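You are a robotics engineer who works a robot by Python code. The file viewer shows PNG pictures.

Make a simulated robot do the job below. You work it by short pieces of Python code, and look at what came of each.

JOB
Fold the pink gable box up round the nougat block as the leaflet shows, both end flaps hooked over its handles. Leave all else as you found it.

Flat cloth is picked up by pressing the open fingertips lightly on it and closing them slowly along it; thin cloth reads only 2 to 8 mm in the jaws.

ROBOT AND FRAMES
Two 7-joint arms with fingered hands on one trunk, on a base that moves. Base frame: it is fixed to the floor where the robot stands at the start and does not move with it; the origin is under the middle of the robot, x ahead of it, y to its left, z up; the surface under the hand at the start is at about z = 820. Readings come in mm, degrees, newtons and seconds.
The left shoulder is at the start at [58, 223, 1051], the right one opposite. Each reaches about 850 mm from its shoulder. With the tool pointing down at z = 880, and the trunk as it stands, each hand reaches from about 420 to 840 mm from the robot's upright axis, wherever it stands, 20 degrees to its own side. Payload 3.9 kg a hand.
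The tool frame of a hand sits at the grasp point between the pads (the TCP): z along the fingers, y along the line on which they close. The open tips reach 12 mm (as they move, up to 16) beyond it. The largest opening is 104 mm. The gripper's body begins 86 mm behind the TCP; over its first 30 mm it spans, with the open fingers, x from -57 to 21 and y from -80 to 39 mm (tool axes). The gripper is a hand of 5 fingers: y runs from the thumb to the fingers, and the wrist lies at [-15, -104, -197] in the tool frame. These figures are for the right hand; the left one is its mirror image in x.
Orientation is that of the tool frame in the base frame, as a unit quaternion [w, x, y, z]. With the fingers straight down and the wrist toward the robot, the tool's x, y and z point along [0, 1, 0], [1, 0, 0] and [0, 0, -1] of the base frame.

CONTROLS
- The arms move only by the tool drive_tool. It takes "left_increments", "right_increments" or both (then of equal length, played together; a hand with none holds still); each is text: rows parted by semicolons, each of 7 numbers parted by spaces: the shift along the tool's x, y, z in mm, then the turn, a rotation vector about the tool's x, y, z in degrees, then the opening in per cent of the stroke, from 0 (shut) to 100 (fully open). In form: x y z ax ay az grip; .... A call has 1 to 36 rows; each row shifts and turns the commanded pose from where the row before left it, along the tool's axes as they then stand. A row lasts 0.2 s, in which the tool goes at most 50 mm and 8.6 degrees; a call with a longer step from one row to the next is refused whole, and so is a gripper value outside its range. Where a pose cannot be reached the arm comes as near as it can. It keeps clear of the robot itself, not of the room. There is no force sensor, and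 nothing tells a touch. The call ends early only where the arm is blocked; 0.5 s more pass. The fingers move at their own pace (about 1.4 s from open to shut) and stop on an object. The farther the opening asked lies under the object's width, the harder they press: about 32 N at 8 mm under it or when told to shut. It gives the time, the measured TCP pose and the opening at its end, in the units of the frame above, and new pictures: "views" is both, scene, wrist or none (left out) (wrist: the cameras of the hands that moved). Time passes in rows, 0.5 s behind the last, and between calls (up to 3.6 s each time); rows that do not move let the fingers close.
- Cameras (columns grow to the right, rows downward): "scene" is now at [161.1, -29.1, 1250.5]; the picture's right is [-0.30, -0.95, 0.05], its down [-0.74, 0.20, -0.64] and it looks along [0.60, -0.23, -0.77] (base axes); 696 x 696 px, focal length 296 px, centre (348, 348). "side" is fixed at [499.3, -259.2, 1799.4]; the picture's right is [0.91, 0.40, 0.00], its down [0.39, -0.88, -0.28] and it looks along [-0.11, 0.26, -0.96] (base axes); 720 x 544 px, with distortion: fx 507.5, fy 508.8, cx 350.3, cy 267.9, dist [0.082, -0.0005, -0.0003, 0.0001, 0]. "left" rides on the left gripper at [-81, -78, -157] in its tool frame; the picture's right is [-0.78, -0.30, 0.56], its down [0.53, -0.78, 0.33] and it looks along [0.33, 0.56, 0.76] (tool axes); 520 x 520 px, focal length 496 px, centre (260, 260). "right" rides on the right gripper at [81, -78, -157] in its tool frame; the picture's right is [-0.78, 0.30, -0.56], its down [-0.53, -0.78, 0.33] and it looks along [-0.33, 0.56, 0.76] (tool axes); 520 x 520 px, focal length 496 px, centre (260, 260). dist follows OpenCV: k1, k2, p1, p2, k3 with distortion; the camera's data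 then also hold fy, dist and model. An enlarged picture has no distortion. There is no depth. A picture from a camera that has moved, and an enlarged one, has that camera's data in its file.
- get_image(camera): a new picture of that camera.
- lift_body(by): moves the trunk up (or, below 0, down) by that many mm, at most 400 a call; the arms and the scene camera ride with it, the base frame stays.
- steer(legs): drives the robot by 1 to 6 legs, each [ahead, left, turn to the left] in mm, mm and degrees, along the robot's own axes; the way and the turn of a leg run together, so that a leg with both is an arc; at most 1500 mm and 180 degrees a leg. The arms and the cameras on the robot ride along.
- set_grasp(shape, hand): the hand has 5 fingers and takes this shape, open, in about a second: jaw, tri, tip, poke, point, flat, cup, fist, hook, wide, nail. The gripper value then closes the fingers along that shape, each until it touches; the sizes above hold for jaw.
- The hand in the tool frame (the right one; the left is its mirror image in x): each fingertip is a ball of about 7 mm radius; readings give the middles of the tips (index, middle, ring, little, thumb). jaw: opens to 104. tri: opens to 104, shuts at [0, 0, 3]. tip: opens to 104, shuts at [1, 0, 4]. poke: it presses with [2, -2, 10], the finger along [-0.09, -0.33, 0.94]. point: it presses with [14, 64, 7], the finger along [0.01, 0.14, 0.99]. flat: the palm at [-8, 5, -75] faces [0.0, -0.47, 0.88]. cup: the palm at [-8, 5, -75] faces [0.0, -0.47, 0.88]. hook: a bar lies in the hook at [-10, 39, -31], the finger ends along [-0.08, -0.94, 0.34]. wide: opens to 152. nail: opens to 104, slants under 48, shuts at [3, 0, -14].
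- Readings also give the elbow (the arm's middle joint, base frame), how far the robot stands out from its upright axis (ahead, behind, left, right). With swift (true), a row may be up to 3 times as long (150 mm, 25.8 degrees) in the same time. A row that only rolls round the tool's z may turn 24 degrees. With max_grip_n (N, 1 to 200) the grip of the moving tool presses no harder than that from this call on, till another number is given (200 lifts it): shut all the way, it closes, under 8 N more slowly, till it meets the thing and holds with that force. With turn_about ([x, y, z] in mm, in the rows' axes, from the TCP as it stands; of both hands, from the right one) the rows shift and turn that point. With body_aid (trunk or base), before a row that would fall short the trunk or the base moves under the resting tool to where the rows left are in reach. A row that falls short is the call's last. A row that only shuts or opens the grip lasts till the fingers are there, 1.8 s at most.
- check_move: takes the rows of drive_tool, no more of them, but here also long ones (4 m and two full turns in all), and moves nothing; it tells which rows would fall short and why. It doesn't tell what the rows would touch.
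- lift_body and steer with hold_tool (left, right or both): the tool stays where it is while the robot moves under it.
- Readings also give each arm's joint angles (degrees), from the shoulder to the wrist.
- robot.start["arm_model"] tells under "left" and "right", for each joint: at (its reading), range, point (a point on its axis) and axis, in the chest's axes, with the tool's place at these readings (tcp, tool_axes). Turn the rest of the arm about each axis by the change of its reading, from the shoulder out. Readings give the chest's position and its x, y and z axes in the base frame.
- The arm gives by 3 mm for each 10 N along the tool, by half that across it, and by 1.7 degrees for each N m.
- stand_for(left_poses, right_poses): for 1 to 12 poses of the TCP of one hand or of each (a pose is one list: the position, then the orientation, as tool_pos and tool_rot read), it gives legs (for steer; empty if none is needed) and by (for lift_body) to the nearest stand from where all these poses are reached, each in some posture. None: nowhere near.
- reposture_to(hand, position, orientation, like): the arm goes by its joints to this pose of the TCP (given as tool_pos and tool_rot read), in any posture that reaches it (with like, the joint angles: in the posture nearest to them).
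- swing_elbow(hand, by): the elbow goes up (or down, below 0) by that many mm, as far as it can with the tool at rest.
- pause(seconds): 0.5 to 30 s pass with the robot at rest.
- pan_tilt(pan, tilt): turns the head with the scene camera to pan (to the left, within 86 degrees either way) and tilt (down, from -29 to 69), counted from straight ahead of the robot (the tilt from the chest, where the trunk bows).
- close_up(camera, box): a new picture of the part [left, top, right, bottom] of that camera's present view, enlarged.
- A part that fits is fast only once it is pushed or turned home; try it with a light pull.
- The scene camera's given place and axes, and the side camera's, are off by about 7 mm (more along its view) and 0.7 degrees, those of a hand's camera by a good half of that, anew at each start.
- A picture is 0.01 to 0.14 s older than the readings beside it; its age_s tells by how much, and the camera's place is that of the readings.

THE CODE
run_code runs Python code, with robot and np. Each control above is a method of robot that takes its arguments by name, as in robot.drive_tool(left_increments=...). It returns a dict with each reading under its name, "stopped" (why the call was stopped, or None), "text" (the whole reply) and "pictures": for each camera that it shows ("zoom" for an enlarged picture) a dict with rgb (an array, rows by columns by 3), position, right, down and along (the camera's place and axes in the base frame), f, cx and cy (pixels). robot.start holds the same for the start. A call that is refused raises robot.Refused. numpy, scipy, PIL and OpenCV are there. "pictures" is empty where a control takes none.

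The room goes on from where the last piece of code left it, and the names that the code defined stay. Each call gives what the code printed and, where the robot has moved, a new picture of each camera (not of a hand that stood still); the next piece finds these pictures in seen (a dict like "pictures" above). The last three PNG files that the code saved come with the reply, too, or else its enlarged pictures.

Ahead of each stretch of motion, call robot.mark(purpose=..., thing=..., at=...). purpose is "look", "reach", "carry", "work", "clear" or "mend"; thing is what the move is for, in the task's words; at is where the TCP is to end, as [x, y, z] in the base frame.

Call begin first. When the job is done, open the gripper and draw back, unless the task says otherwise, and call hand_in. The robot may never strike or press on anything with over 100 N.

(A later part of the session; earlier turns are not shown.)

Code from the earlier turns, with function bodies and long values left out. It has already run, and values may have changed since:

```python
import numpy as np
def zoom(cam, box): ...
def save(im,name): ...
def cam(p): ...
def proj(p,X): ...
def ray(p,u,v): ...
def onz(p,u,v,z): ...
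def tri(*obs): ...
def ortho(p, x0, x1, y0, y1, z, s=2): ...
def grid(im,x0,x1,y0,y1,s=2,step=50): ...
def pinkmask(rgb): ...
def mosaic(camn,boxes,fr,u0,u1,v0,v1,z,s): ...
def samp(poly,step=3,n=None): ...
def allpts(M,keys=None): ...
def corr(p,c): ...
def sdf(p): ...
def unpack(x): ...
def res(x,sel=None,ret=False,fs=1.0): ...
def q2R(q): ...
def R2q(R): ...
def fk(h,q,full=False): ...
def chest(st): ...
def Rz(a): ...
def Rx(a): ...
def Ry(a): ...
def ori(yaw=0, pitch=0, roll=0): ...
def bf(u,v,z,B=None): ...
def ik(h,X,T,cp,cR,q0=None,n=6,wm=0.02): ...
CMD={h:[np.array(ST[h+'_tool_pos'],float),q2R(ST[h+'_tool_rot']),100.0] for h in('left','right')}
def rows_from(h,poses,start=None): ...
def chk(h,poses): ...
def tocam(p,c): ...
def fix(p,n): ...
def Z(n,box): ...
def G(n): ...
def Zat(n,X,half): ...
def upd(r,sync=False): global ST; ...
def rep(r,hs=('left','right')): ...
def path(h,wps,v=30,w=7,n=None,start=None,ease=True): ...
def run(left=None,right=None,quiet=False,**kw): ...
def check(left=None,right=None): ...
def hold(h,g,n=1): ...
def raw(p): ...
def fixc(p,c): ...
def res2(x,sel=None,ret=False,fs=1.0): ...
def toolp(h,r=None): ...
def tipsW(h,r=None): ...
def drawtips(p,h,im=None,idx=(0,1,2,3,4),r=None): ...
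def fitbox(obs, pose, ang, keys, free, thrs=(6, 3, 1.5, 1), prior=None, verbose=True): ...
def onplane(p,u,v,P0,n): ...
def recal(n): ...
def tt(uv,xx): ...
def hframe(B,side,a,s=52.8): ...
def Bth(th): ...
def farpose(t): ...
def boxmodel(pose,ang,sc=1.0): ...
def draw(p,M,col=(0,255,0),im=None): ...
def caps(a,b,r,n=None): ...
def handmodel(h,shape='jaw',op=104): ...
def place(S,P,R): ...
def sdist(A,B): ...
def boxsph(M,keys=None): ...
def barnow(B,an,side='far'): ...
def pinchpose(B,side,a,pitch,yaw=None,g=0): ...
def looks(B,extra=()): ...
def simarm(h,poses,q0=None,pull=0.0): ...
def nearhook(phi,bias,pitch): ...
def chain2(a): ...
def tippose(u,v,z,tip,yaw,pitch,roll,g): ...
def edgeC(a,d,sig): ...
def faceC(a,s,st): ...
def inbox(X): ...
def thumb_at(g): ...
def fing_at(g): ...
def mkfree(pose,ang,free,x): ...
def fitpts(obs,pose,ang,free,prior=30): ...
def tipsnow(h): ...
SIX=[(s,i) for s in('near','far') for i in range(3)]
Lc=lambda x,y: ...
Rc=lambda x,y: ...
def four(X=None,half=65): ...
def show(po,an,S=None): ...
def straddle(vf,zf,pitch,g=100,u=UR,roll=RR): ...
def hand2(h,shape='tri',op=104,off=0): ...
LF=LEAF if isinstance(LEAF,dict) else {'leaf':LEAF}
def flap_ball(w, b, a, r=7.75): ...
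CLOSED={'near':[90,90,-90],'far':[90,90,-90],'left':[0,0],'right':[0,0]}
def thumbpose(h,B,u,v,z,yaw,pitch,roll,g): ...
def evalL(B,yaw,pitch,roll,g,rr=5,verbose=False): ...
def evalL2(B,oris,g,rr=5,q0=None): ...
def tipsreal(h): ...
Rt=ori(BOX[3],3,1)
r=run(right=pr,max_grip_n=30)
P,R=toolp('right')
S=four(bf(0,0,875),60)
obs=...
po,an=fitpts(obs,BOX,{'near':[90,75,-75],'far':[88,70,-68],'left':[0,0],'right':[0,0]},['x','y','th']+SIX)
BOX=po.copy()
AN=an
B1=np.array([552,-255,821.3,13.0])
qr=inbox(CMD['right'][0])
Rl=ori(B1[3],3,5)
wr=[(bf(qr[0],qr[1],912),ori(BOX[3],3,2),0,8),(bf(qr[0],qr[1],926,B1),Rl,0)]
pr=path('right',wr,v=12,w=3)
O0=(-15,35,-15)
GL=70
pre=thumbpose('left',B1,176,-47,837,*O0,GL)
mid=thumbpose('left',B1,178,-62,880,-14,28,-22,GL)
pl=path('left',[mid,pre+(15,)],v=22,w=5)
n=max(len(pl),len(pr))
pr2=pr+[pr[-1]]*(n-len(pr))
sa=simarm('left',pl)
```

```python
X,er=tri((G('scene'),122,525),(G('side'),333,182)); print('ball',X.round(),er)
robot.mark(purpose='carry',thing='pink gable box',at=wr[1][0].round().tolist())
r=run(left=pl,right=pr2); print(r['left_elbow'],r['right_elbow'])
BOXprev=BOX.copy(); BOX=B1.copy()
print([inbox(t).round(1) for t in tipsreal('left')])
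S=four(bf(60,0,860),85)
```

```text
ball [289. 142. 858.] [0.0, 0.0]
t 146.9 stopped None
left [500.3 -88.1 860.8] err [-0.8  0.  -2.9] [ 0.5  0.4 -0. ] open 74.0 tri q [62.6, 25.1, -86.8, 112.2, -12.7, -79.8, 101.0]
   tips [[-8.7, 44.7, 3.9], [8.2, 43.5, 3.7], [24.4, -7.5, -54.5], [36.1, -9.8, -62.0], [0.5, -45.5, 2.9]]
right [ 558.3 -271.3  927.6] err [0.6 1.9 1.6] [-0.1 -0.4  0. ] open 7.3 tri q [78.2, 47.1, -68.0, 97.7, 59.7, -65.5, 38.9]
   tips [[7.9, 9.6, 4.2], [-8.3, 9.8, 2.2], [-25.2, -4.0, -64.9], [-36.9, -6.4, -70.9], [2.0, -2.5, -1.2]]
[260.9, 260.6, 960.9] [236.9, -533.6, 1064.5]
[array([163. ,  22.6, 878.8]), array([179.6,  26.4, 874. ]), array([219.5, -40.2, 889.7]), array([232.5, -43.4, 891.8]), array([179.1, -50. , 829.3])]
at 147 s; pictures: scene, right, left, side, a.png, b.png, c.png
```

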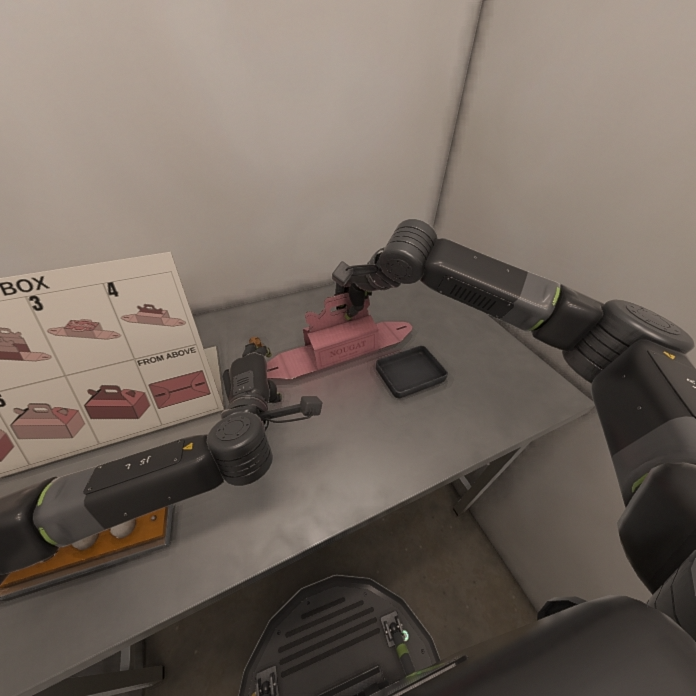

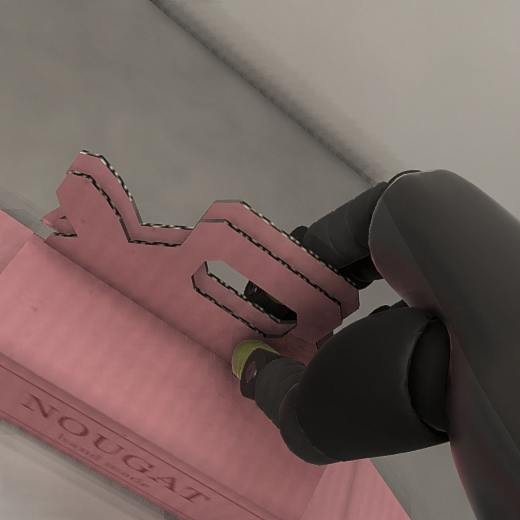

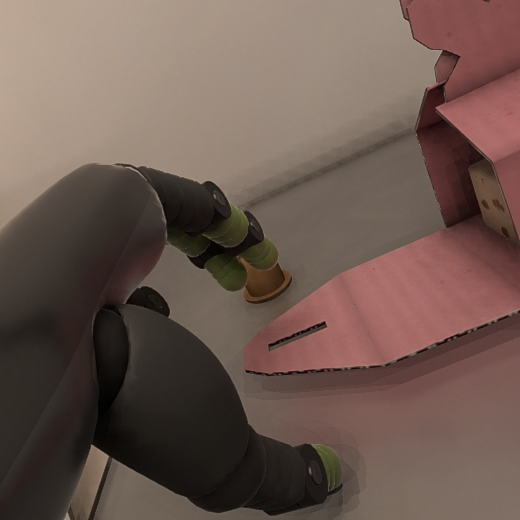

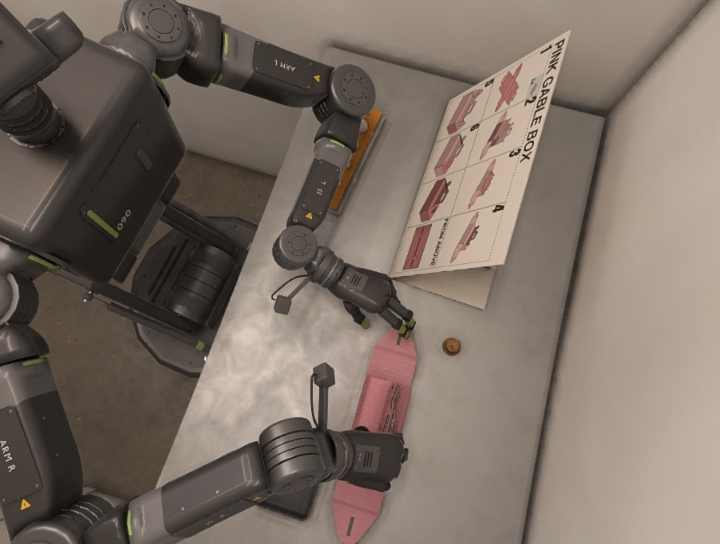

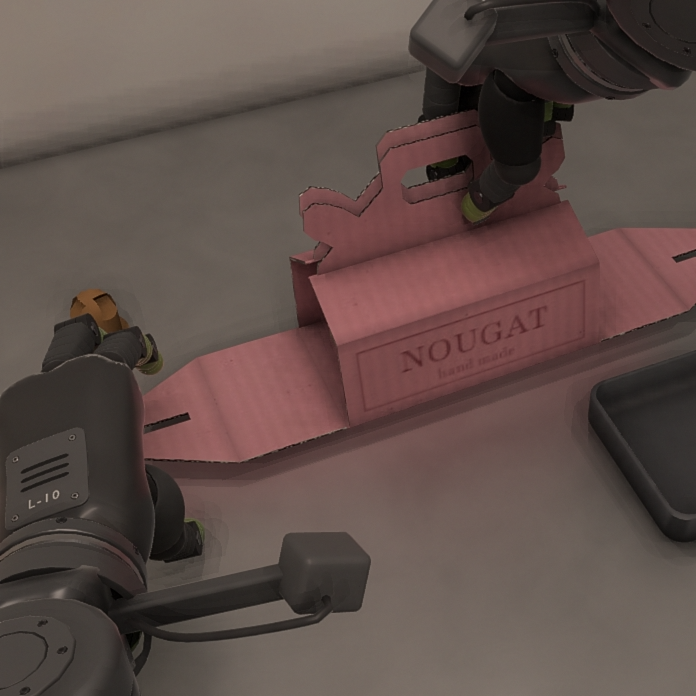

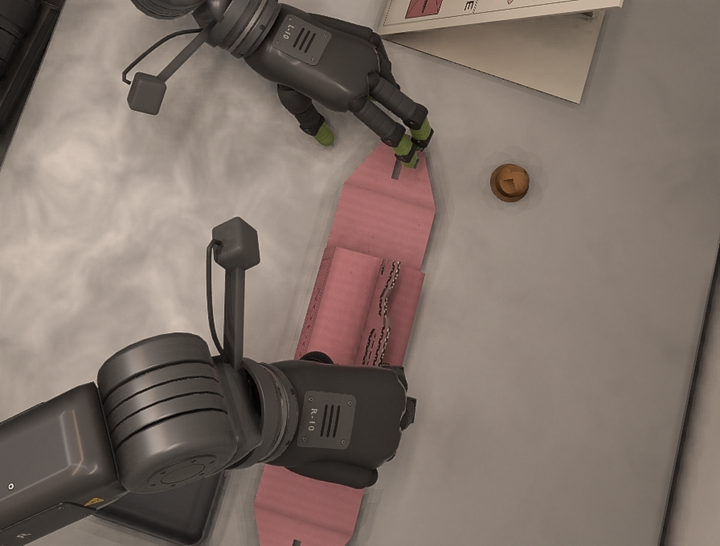

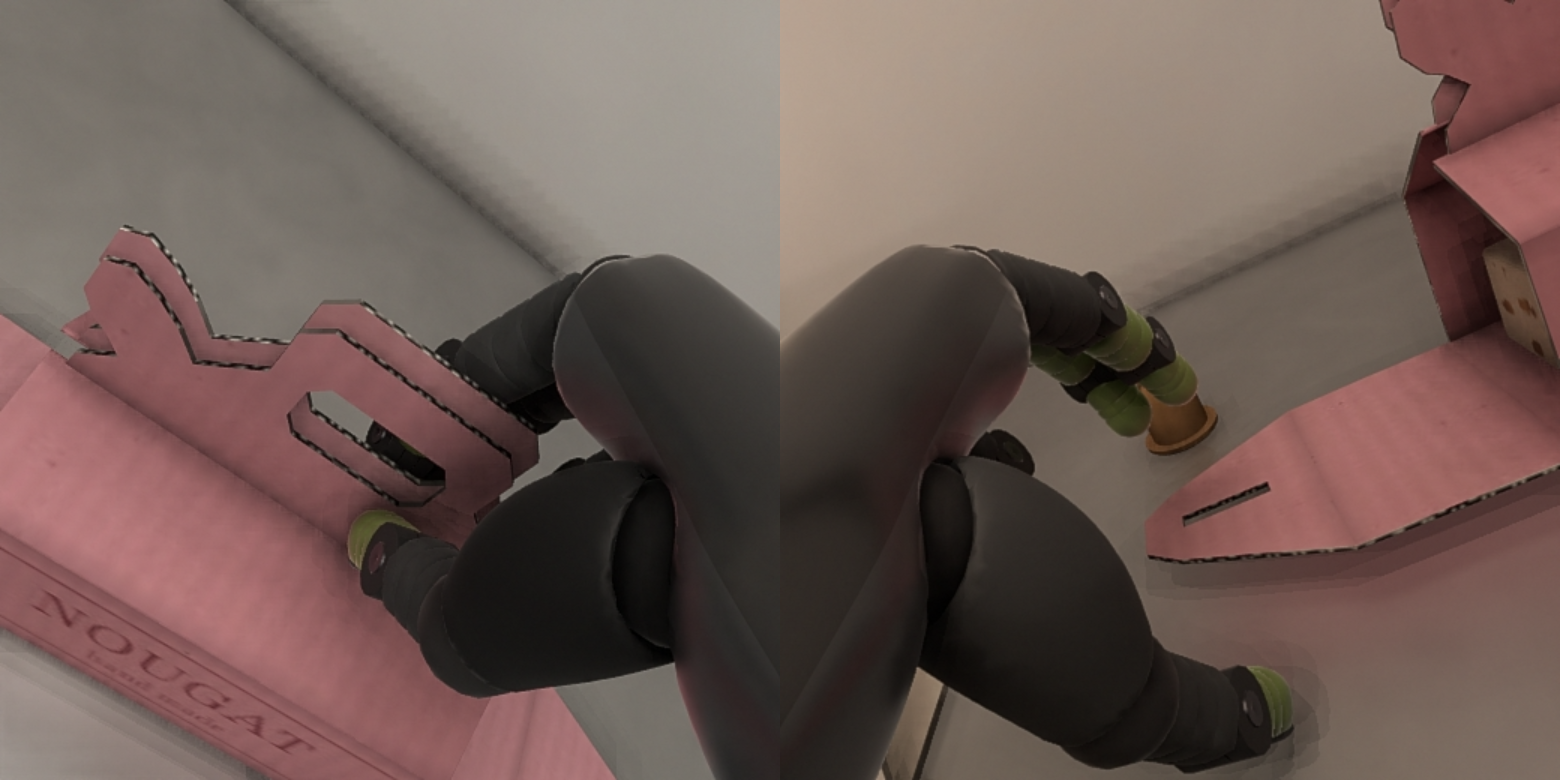

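```python
for nm,o in (('hinge near',((S[0],246,461),(S[1],344,183),(S[3],*Lc(1361,548)))),('hinge far',((S[0],199,357),(S[1],435,212),(S[3],*Lc(1293,410)))),('slot',((S[0],189,417),(S[1],394,179),(S[3],*Lc(1268,487)))),('floor far',((S[0],300,328),(S[3],*Lc(1449,342)))),('thumb',((S[1],324,135),(S[3],*Lc(1272,695))))):
    X,er=tri(*o); print(nm,inbox(X).round(1),er)
X=onplane(S[3],*Lc(1212,561),bf(0,0,853),np.array([0,0,1.])); print(inbox(X))
```

```text
hinge near [136.6 -27.7 839.8] [2.0, 1.2, 0.8]
hinge far [127.7  54.7 838.1] [0.2, 0.2, 0.2]
slot [149.2  15.  839.6] [0.5, 0.2, 0.3]
floor far [ 70.5  46.4 839.5] [0.7, 0.7]
thumb [174.2 -52.  835.4] [2.6, 2.6]
[171.63935042 -23.93970591 853.        ]
at 147 s; pictures: none, as the robot has not moved
```

```python
c=bf(-2,-1,821.3); Bn=np.array([c[0],c[1],821.3,6.85])
Pc=CMD['right'][0].copy(); d_=Rz(4)@(c-Pc)+Pc; B2=np.array([d_[0],d_[1],821.3,10.85]); BOX=B2.copy(); print(B2)
robot.mark(purpose='reach',thing='left end flap',at=thumbpose('left',B2,161,-16,835,-13,35,-15,GL)[0].round().tolist())
pr=path('right',[(Pc+[0,0,11],Rz(4)@CMD['right'][1],0)],n=3)
pl=[tuple(CMD['left'])]*1+path('left',[thumbpose('left',B2,161,-15,836,-13,35,-15,GL)],n=5)
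r=run(left=pl,right=pr)
print([inbox(t).round(1) for t in tipsreal('left')])
S=four(bf(90,0,860),75)
```

```text
[ 550.37048339 -257.64845234  821.3          10.85      ]
t 148.7 stopped None
left [538.7 -95.3 856.7] err [-1.1  1.2 -6. ] [0.3 0.4 0. ] open 74.0 tri q [64.4, 22.8, -85.7, 104.0, -10.7, -73.8, 101.0]
   tips [[-8.7, 44.7, 3.9], [8.2, 43.5, 3.7], [24.4, -7.5, -54.5], [36.1, -9.8, -62.0], [0.5, -45.5, 2.9]]
right [ 557.  -272.   937.5] err [-0.7  1.2  0.5] [-0.2 -0.3 -0. ] open 6.7 tri q [79.1, 47.4, -67.2, 96.9, 63.7, -65.2, 33.2]
   tips [[10.7, 9.2, 3.1], [-9.2, 8.6, 2.1], [-25.2, -4.0, -64.9], [-36.9, -6.4, -70.9], [1.5, -3.6, -0.3]]
[array([152.1,  55.2, 874.7]), array([167.8,  58.2, 869.8]), array([205.2,  -9.9, 885.5]), array([218.1, -13.5, 887.6]), array([164.4, -18.1, 824.2])]
at 149 s; pictures: scene, right, left, side, a.png, b.png, c.png
```

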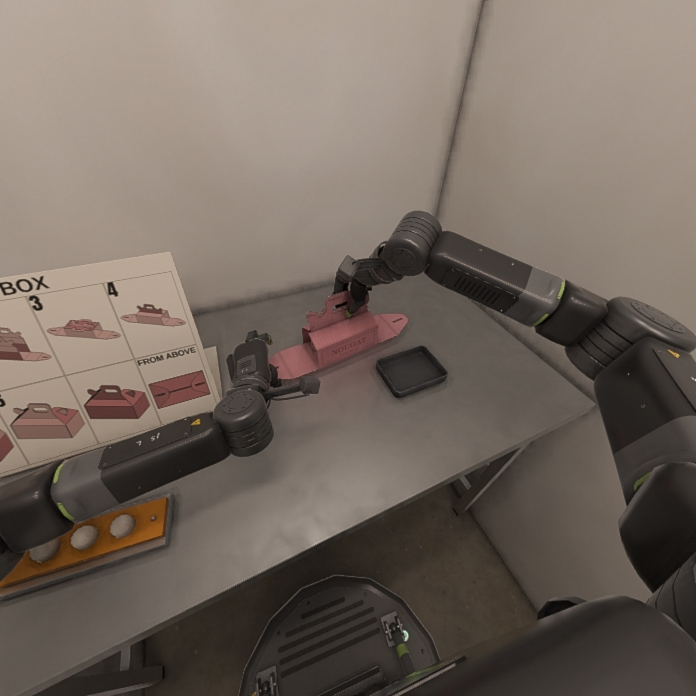

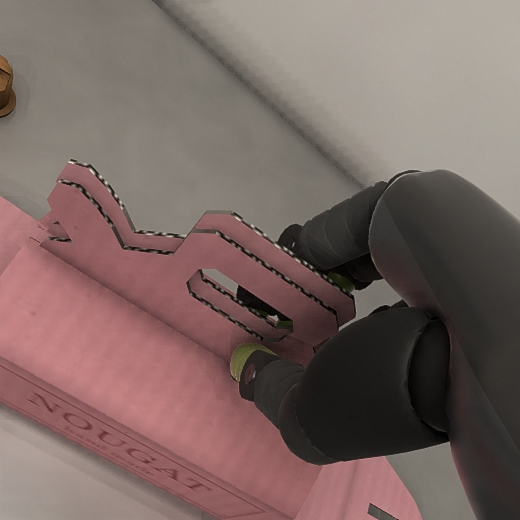

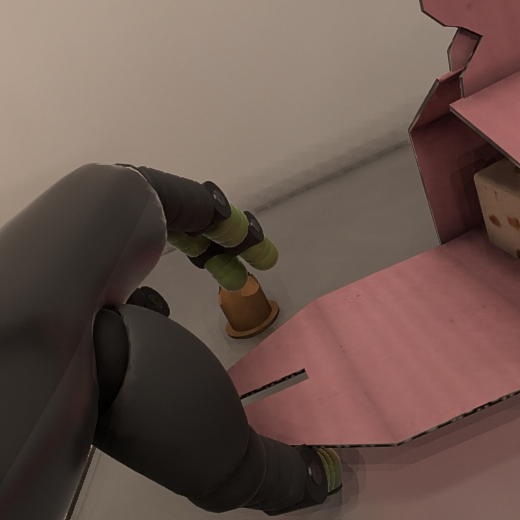

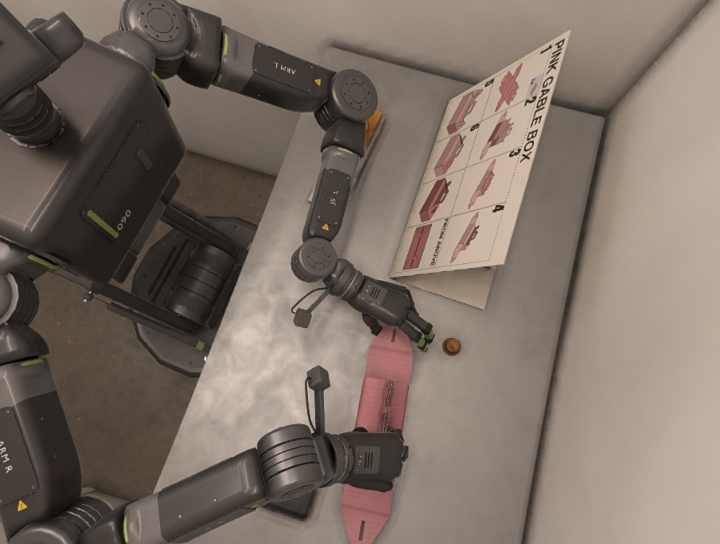

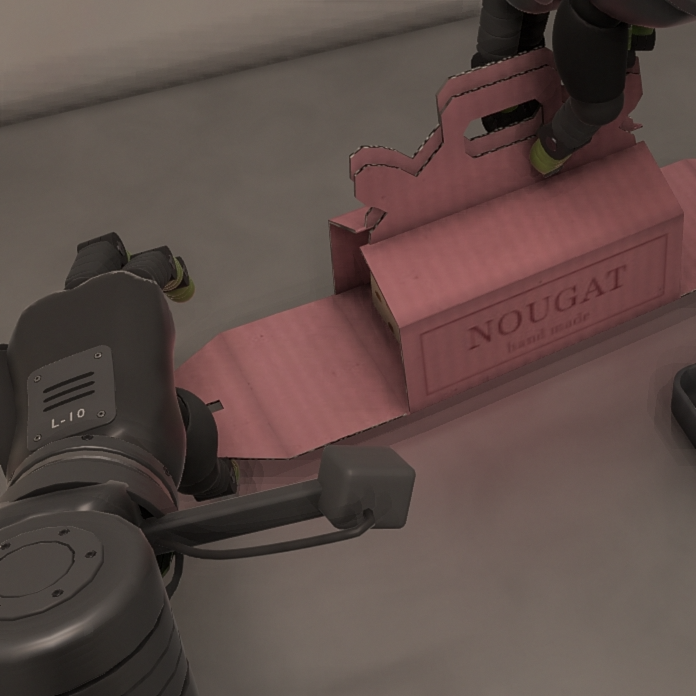

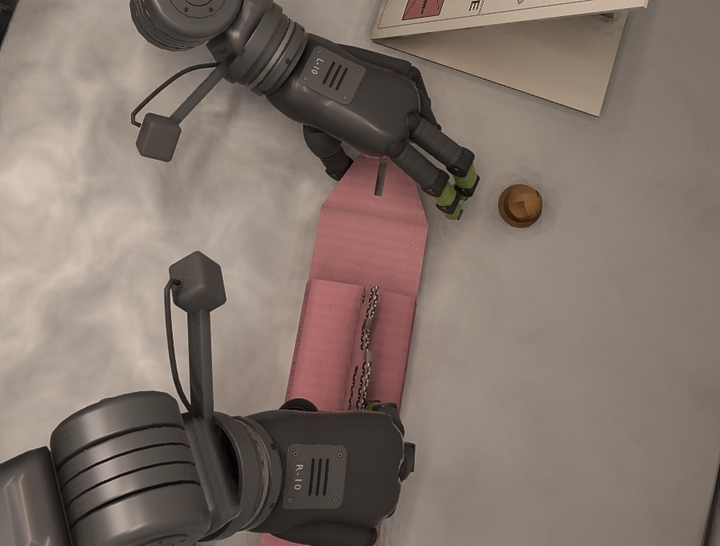

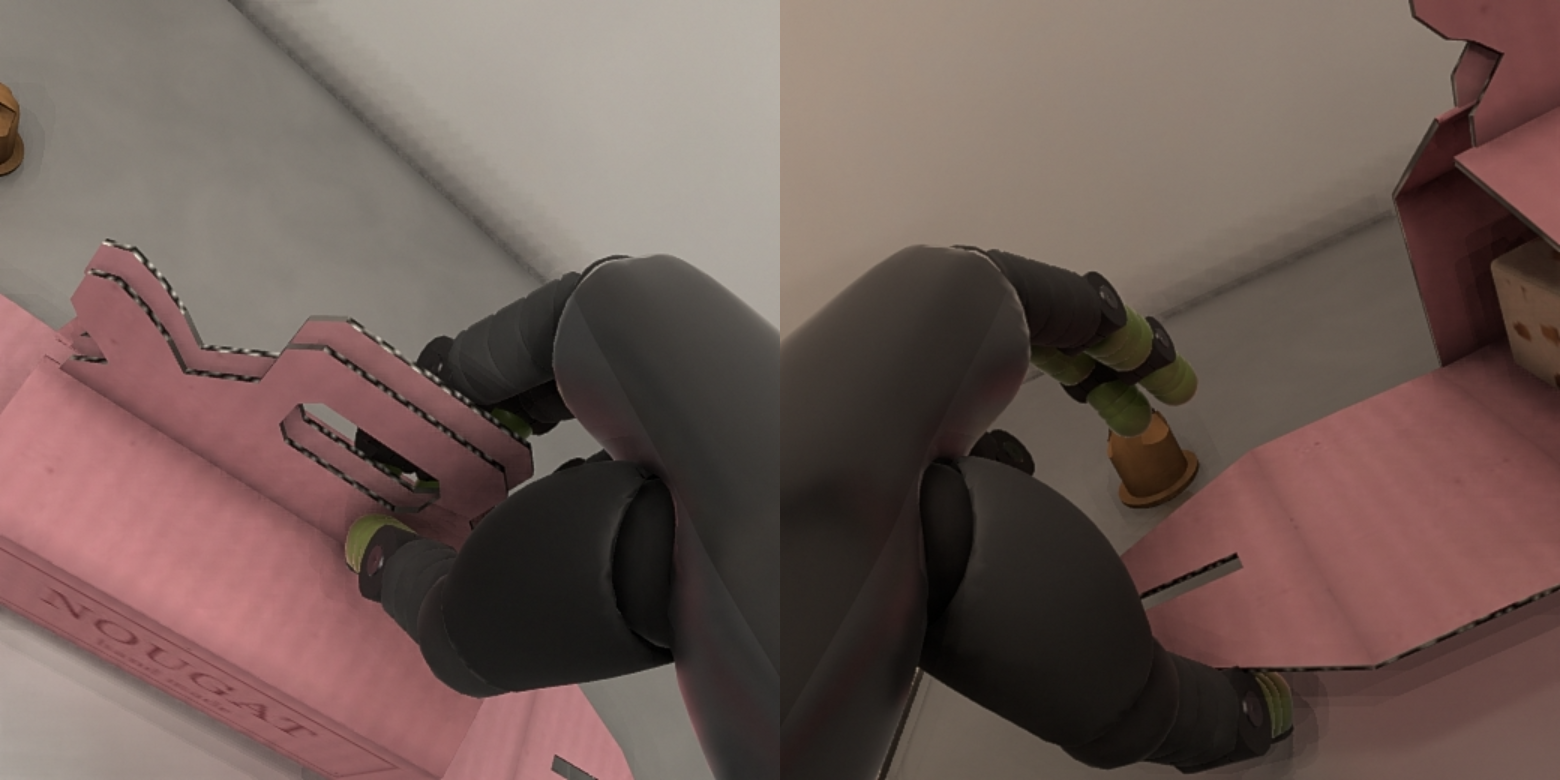

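```python
S=four(bf(90,0,860),75)
Xs={}
for nm,o in (('hinge near',((S[0],289,457),(S[1],321,207),(S[3],*Lc(1378,667)))),('hinge far',((S[0],222,333),(S[1],427,224),(S[3],*Lc(1249,448)))),('floor far',((S[0],336,295),(S[3],*Lc(1442,365)))),('floor near',((S[0],410,412),(S[1],309,282))),('thumb pin',((S[0],221,482),(S[3],*Lc(1252,707))))):
    X,er=tri(*o); Xs[nm]=X; print(nm,inbox(X).round(1),er)
e_=Xs['hinge far']-Xs['hinge near']; yaw=np.degrees(np.arctan2(e_[1],e_[0])); hc=(Xs['hinge far']+Xs['hinge near'])/2; c=hc-135*np.array([-np.sin(np.radians(yaw)),np.cos(np.radians(yaw)),0]); print(yaw,c)
BOX=np.array([c[0],c[1],821.3,yaw]); print([inbox(t).round(1) for t in tipsW('left')]); print([inbox(t).round(1) for t in tipsW('right')]); print(inbox(CMD['right'][0]))
```

```text
hinge near [135.2 -39.3 848.1] [0.0, 0.3, 0.3]
hinge far [138.2  41.  855.9] [1.2, 1.0, 0.3]
floor far [ 79.5  40.7 854.2] [0.5, 0.5]
floor near [ 76.8 -36.9 844.7] [1.5, 1.5]
thumb pin [163.4 -22.4 831.4] [2.2, 2.2]
12.999188942943997 [ 555.86925739 -254.7704486   851.98144995]
[array([146.4,  56.1, 880.4]), array([162.4,  59.2, 875.6]), array([201.6,  -7.9, 889.8]), array([215.3, -10.6, 891.5]), array([162.1, -17.2, 829.3])]
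[array([ -5.5,   5.8, 935.8]), array([-25.5,   6.5, 935.1]), array([-47.9,  -8.3, 999.8]), array([ -60.2,  -10.2, 1004.7]), array([-15.8,  -6.5, 937.7])]
[-18.40616485  -2.34898854 937.        ]
at 149 s; pictures: a.png, b.png, c.png
```

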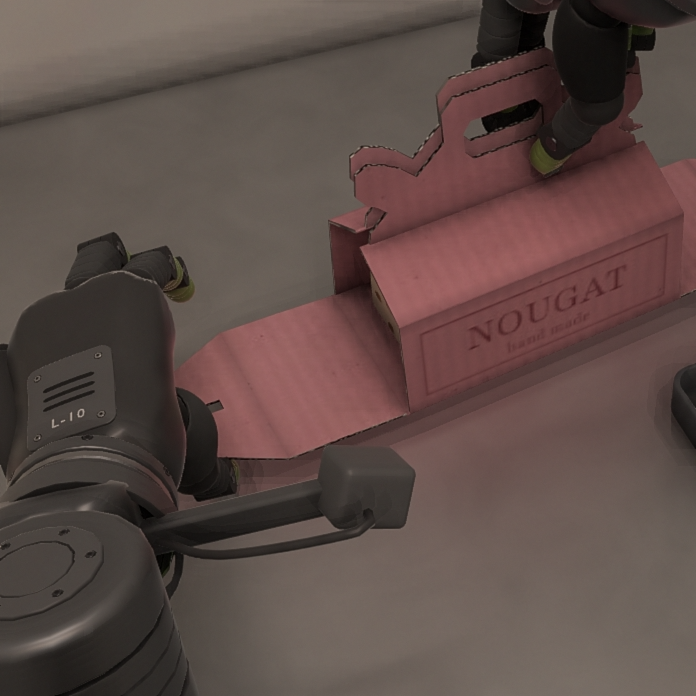

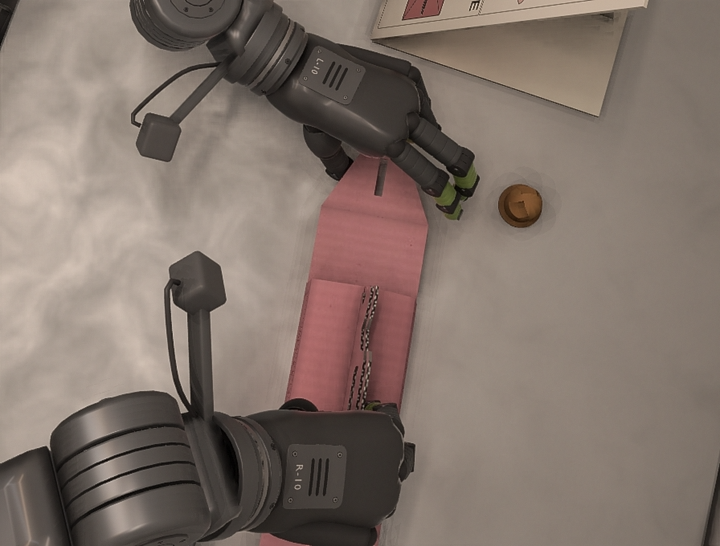

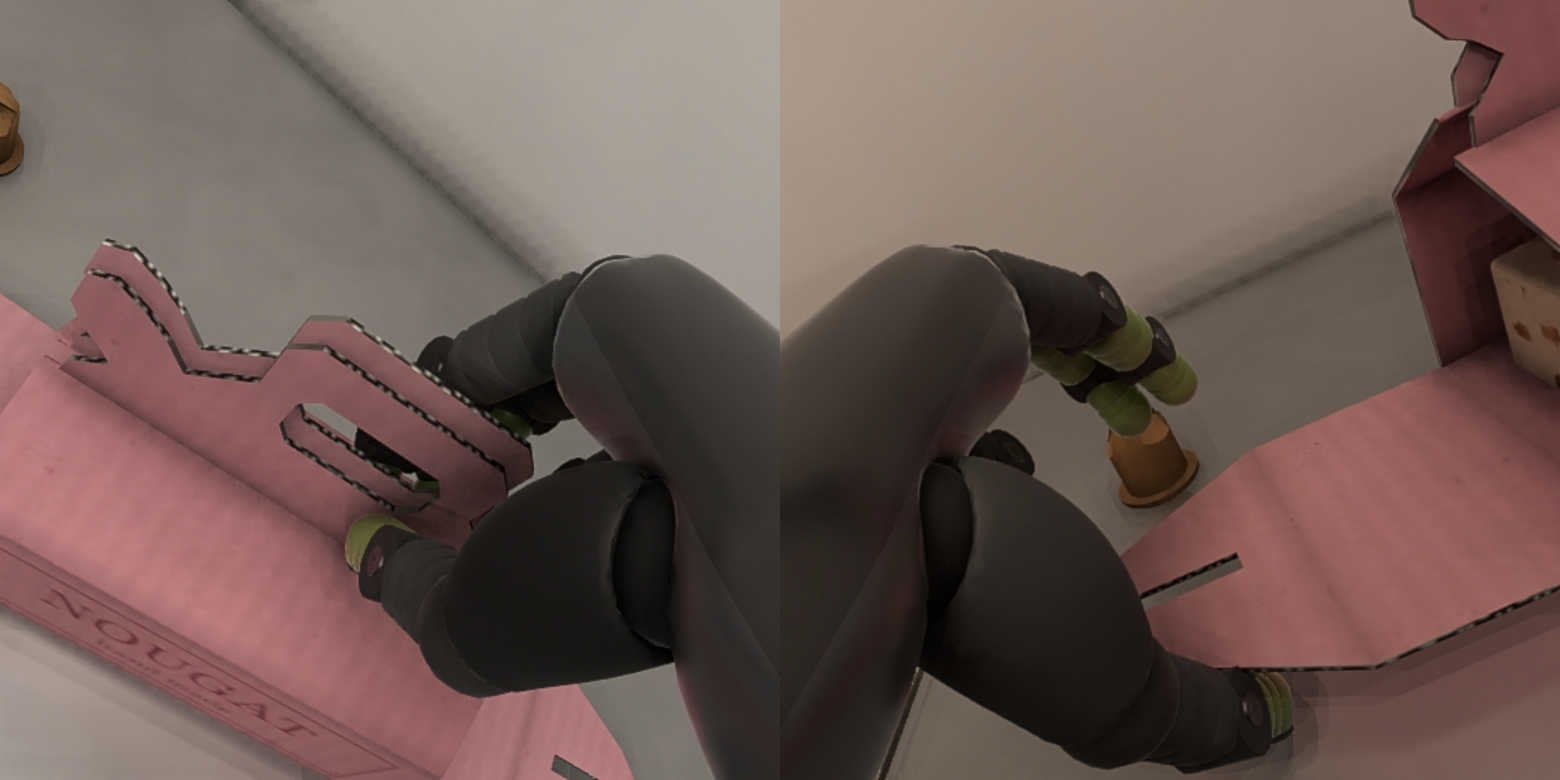

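```python
robot.mark(purpose='work',thing='roofs and handles of the pink gable box',at=bf(-18,-2,887).round().tolist())
Rh=ori(13.5,3,1)
pr=path('right',[(bf(-18.4,-2.3,908),ori(16,3,3),0),(bf(-18,-2,891),ori(15,3,1.5),0,7)],v=12)
pr+=[(bf(-18,-2,888),ori(14,3,1),8),(bf(-18,-2,885),Rh,8),(bf(-18,-2,884),Rh,8),(bf(-18,-2,884),Rh,8)]
r=run(right=pr,max_grip_n=14)
print([inbox(t).round(1) for t in tipsW('right')])
S=four(bf(40,0,865),70)
```

```text
t 151.3 stopped None
right [ 558.9 -271.1  887.3] err [0.9 1.7 3.3] [ 0.2 -0.4  0.2] open 9.0 tri q [75.6, 46.1, -71.2, 97.6, 53.5, -63.1, 40.2]
   tips [[8.7, 9.5, 4.0], [-8.2, 8.7, 1.7], [-25.2, -4.0, -64.9], [-36.9, -6.4, -70.9], [2.6, -6.7, 1.0]]
[array([ -7.7,   8.9, 884.1]), array([-24.7,   8.2, 886. ]), array([-43.2,  -8.3, 951.3]), array([-55. , -11. , 956.9]), array([-14. ,  -7.4, 885.9])]
at 151 s; pictures: scene, right, side, a.png, b.png, c.png
```

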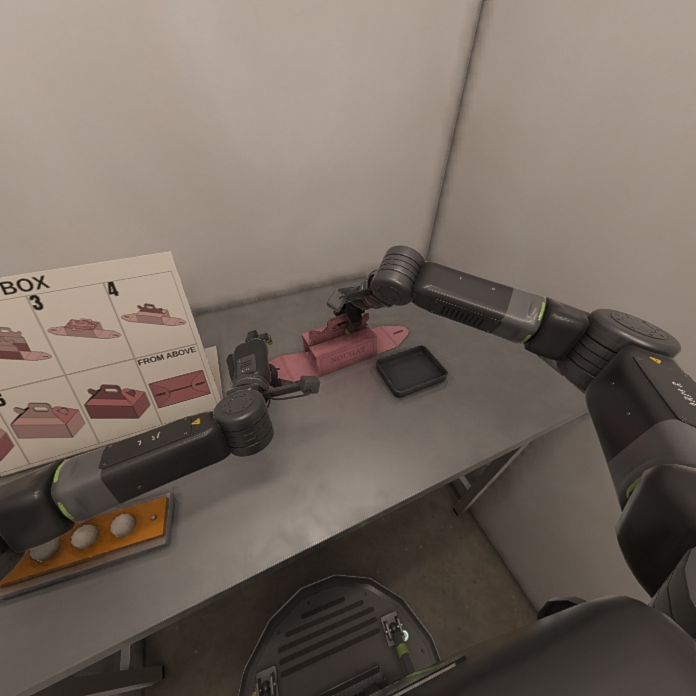

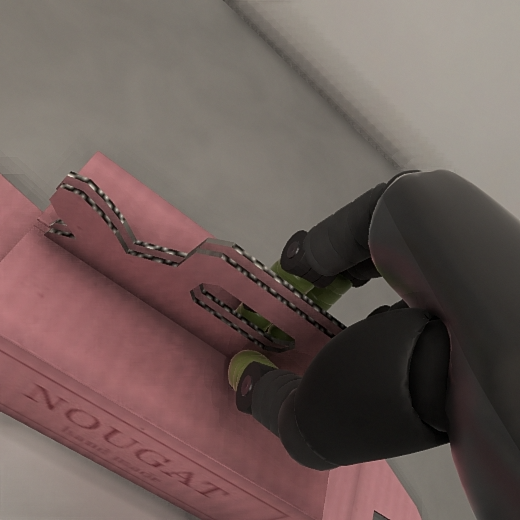

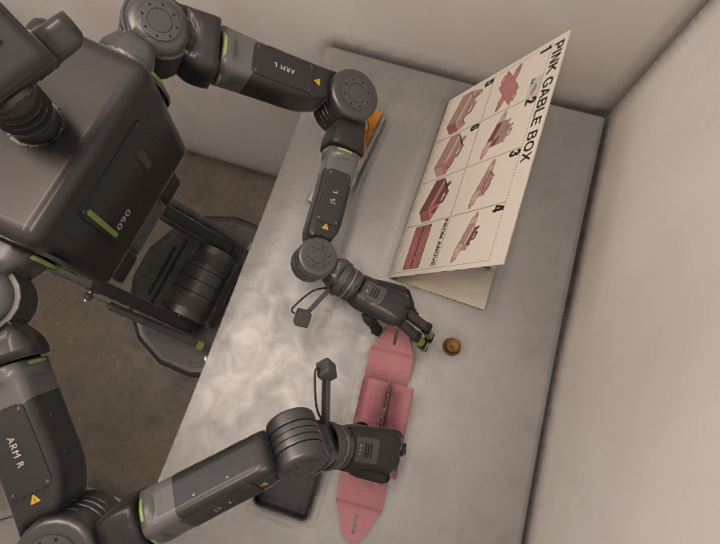

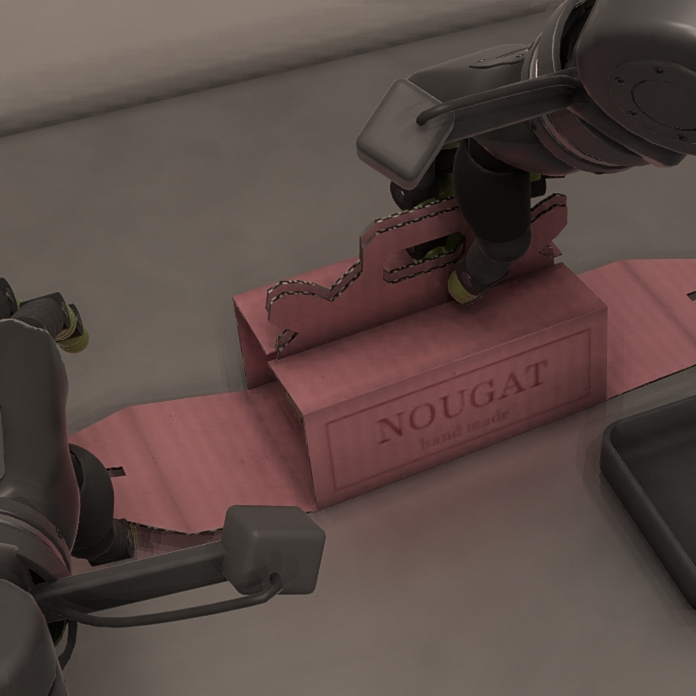

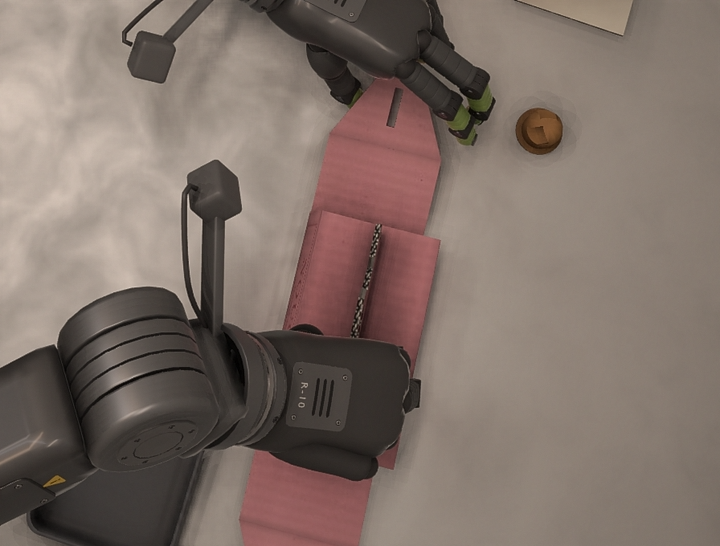

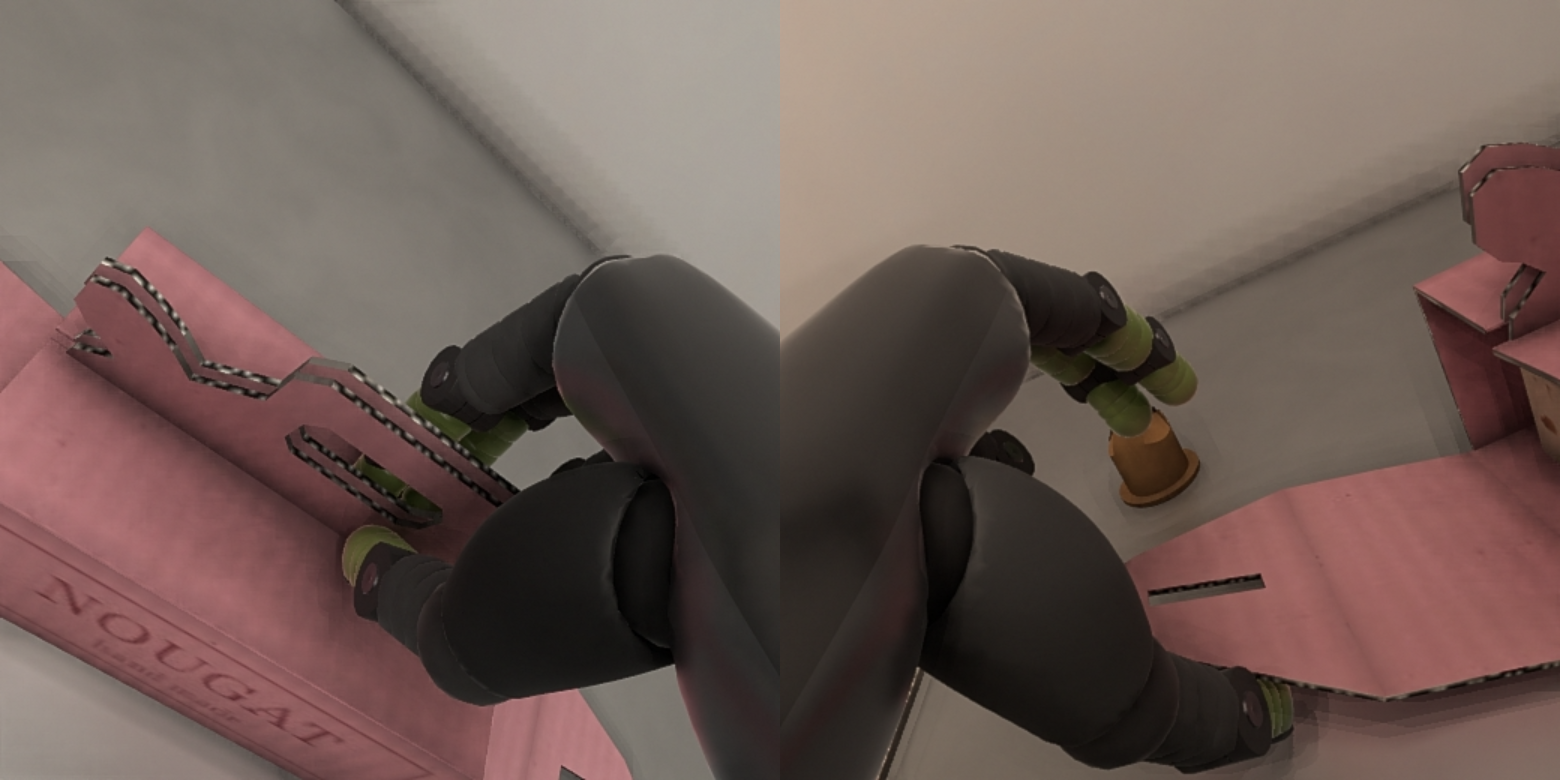

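```python
S=four(bf(40,0,865),70)
obs=[(S[0],'near_w1',0,(318,511)),(S[0],'near_w1',1,(305,415)),(S[0],'near_r1',1,(267,362)),(S[0],'near_w2',0,(607,399)),(S[0],'near_w2',1,(608,307)),(S[0],'near_r2',1,(563,264)),
(S[0],'near_h',10,(331,301)),(S[0],'far_w1',0,(247,390)),(S[0],'far_w1',1,(232,297)),(S[0],'far_h',10,(330,291)),(S[0],'far_h',13,(373,222)),(S[0],'near_h',13,(374,233)),(S[0],'near_h',7,(280,293)),(S[0],'far_h',7,(279,282)),(S[0],'left_w2',1,(189,533)),(S[0],'left_w1',1,(129,406)),(S[0],'left_slot',0,(122,467)),
(S[1],'near_w1',1,(323,209)),(S[1],'far_w1',1,(441,240)),(S[1],'far_w2',1,(393,469)),(S[1],'near_h',6,(377,225)),(S[1],'far_h',6,(381,225)),(S[1],'right_w2',1,(239,517)),(S[1],'left_w2',1,(331,133)),(S[1],'left_w1',1,(441,162)),(S[1],'left_slot',1,(404,90)),(S[1],'left_slot',2,(395,88)),
(S[2],'near_h',10,Rc(192,378)),(S[2],'far_h',10,Rc(204,364)),(S[2],'near_h',13,Rc(340,384)),(S[2],'far_h',13,Rc(351,368)),(S[2],'far_w1',1,Rc(146,229)),(S[3],'far_w1',1,Lc(1414,286)),(S[3],'far_w1',0,Lc(1474,449)),(S[3],'near_r1',1,Lc(1494,350)),(S[3],'far_r1',1,Lc(1487,331)),(S[3],'left_w2',1,Lc(1388,698)),(S[3],'left_w1',1,Lc(1282,489)),(S[3],'left_slot',1,Lc(1149,592))]
LFT=[('left',0),('left',1)]
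po,an=fitpts(obs,BOX,{'near':[90,90,-90],'far':[90,88,-88],'left':[15,5],'right':[0,0]},['x','y','th']+SIX+LFT)
BOX=po.copy(); AN=an; M=show(po,an,S)
print([inbox(t).round(1) for t in tipsW('right')]); print(inbox(CMD['right'][0])); print([inbox(t).round(1) for t in tipsW('left')])
```

```text
resid [1.5 1.5 0.6 0.4 1.2 0.4 0.5 1.1 1.5 0.6 0.3 0.7 0.9 0.4 0.7 1.6 1.1 1.
 0.9 1.4 0.1 0.6 2.1 1.4 1.5 1.3 1.1 0.6 0.5 0.7 0.1 1.4 1.5 0.3 0.9 0.6
 1.  0.7 1.6]
[ 551.2 -254.1  821.3    9.6] {'near': array([  97.,   92., -104.]), 'far': array([ 83., 100., -89.]), 'left': array([15.,  4.]), 'right': array([0., 0.])}
near shoulder [ 75.  -34.1 876.2] base [ 75.    5.8 869.7] hole [ 15.7   3.7 895. ] [ 15.7   2.1 915.2] top [2.360e+01 9.000e-01 9.293e+02] ear [ 66.3   2.4 910.8]
far shoulder [ 75.   48.1 876.3] base [ 75.    7.7 873.9] hole [ 15.7   5.6 899.3] [ 15.7   3.9 919.5] top [ 23.6   2.8 933.5] ear [ 66.3   4.3 915. ]
[array([ -8.6,  13.8, 884.1]), array([-25.6,  14.1, 886. ]), array([-45. ,  -1.3, 951.3]), array([-57. ,  -3.2, 956.9]), array([-15.9,  -2. , 885.9])]
[-19.52036838   3.57115142 884.        ]
[array([148.5,  51.6, 880.2]), array([164.6,  53.8, 875.4]), array([199.9, -15.5, 889.7]), array([213.4, -19. , 891.4]), array([159.8, -22.5, 829.2])]
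at 151 s; pictures: a.png, b.png, c.png
```

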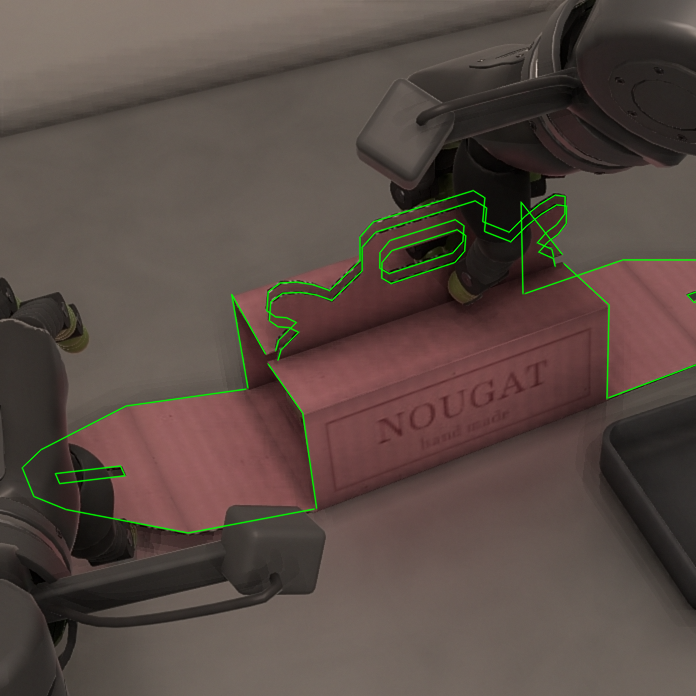

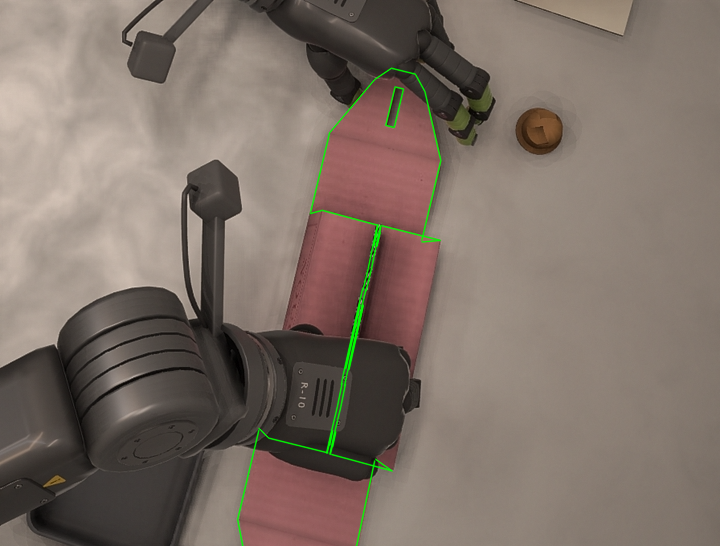

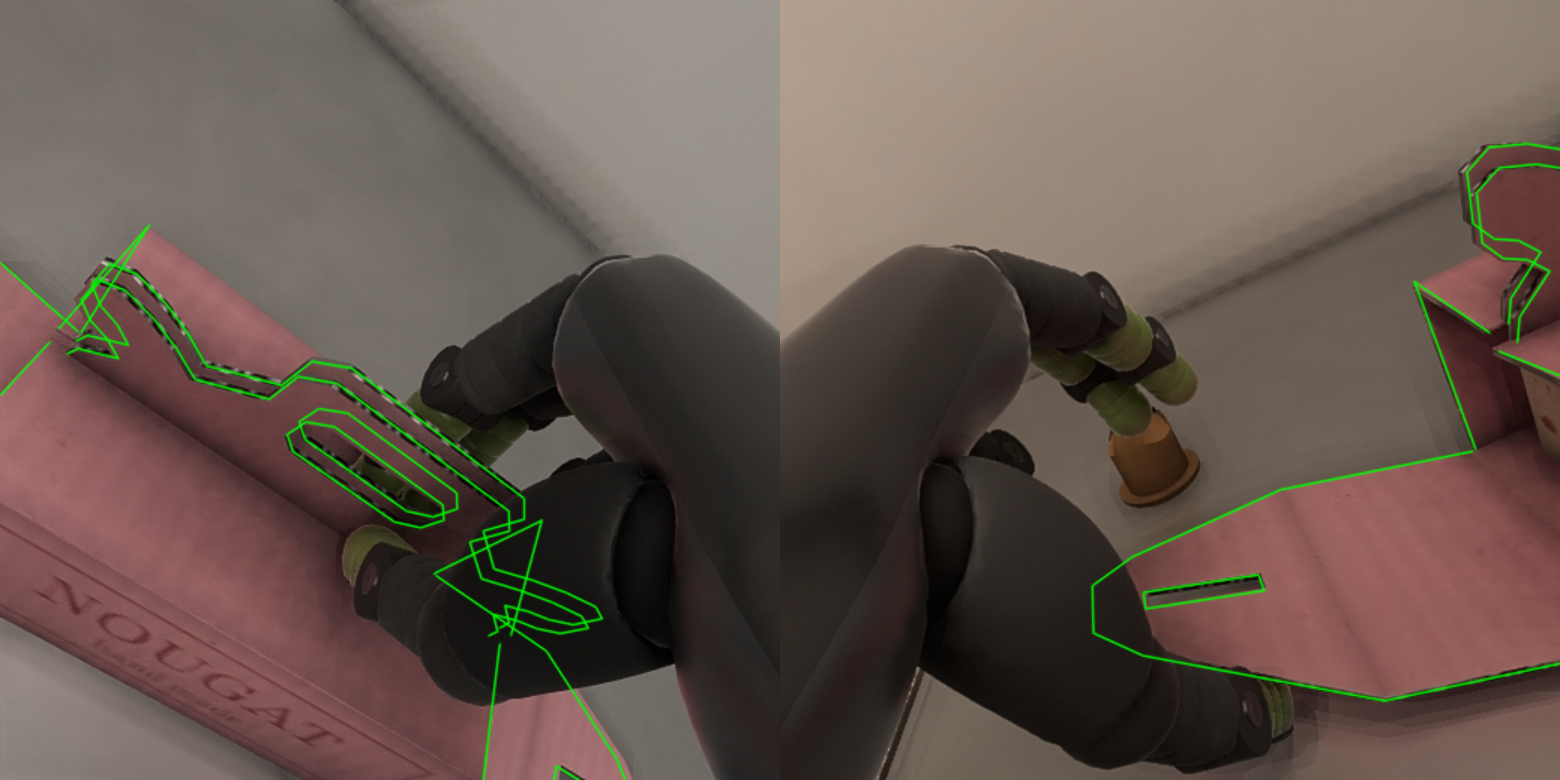

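```python
def thumbpose(h,B,u,v,z,yaw,pitch,roll,g,dz=0):
    R=ori(B[3]+yaw,pitch,roll); t=np.array([0,-(g*0.54+7.7),3]); return (bf(u,v,z+dz,B)-R@t,R,g)
Oa=np.array([-11.75,35,-15]); Ob=np.array([-22,15,-45])
SWP=[(20,8,25,-18,0.1),(35,9,25,-16,0.27),(55,10,25,-16,0.55),(68,10,25,-16,0.73),(78,10,25,-16,0.87),(90,10,25,-16,1),(90,30,26,-16,1),(90,53,27,-16,1)]
wps=[]
PR=place(hand2('right','tri',3,2),CMD['right'][0]+[0,0,7],CMD['right'][1])
for w,b,a,v,t in SWP:
    u,z=flap_ball(w,b,a); p=thumbpose('left',BOX,u,v,z,*(Oa+(Ob-Oa)*t),GL,dz=4.5); wps.append(p)
    PL=place(hand2('left','tri',GL*1.04),p[0]-[0,0,4.5],p[1]); Mx=boxmodel(BOX,dict(CLOSED,left=[w,b]))
    print((w,b),np.round([u,z],1),sdist(PL,PR),sdist(PL,LF)[0],sdist({k:x for k,x in PL.items() if k!='tpad'},boxsph(Mx)))
pl=path('left',wps,v=14,w=4); sa=simarm('left',pl); print(len(pl),[x[1] for x in sa[::3]],sa[-1]); check(left=pl)
```

```text
(20, 8) [157.2 846.4] (69.7, 'cam', 'cam') 33.7 (-2.4, 'thumb', 'left_g')
(35, 9) [147.7 866.9] (56.6, 'cam', 'cam') 33.9 (-3.4, 'thumb', 'left_g')
(55, 10) [127.4 889. ] (52.2, 'cam', 'cam') 41.5 (2.8, 'thumb', 'left_g')
(68, 10) [110.9 898.8] (52.7, 'cam', 'cam') 49.0 (7.9, 'thumb', 'left_g')
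(78, 10) [ 96.9 903.7] (53.7, 'cam', 'cam') 54.5 (11.7, 'thumb', 'left_g')
(90, 10) [ 79.3 906.3] (50.9, 'cam', 'cam') 60.3 (15.6, 'thumb', 'left_g')
(90, 30) [ 69.7 906.7] (41.9, 'cam', 'cam') 67.5 (13.4, 'thumb', 'near_h')
(90, 53) [ 59.1 902.7] (31.0, 'cam', 'cam') 74.6 (8.1, 'thumb', 'near_h')
13 [array([273., 251., 973.]), array([277., 262., 992.]), array([ 282.,  261., 1002.]), array([ 291.,  249., 1011.]), array([ 300.,  222., 1011.])] (array([ 73.,  18., -78.,  85.,  34., -37.,  92.]), array([ 300.,  222., 1011.]), array([ 449.,  -42., 1023.]))
13 rows: ['every row is in reach']
at 151 s; pictures: scene, side
```

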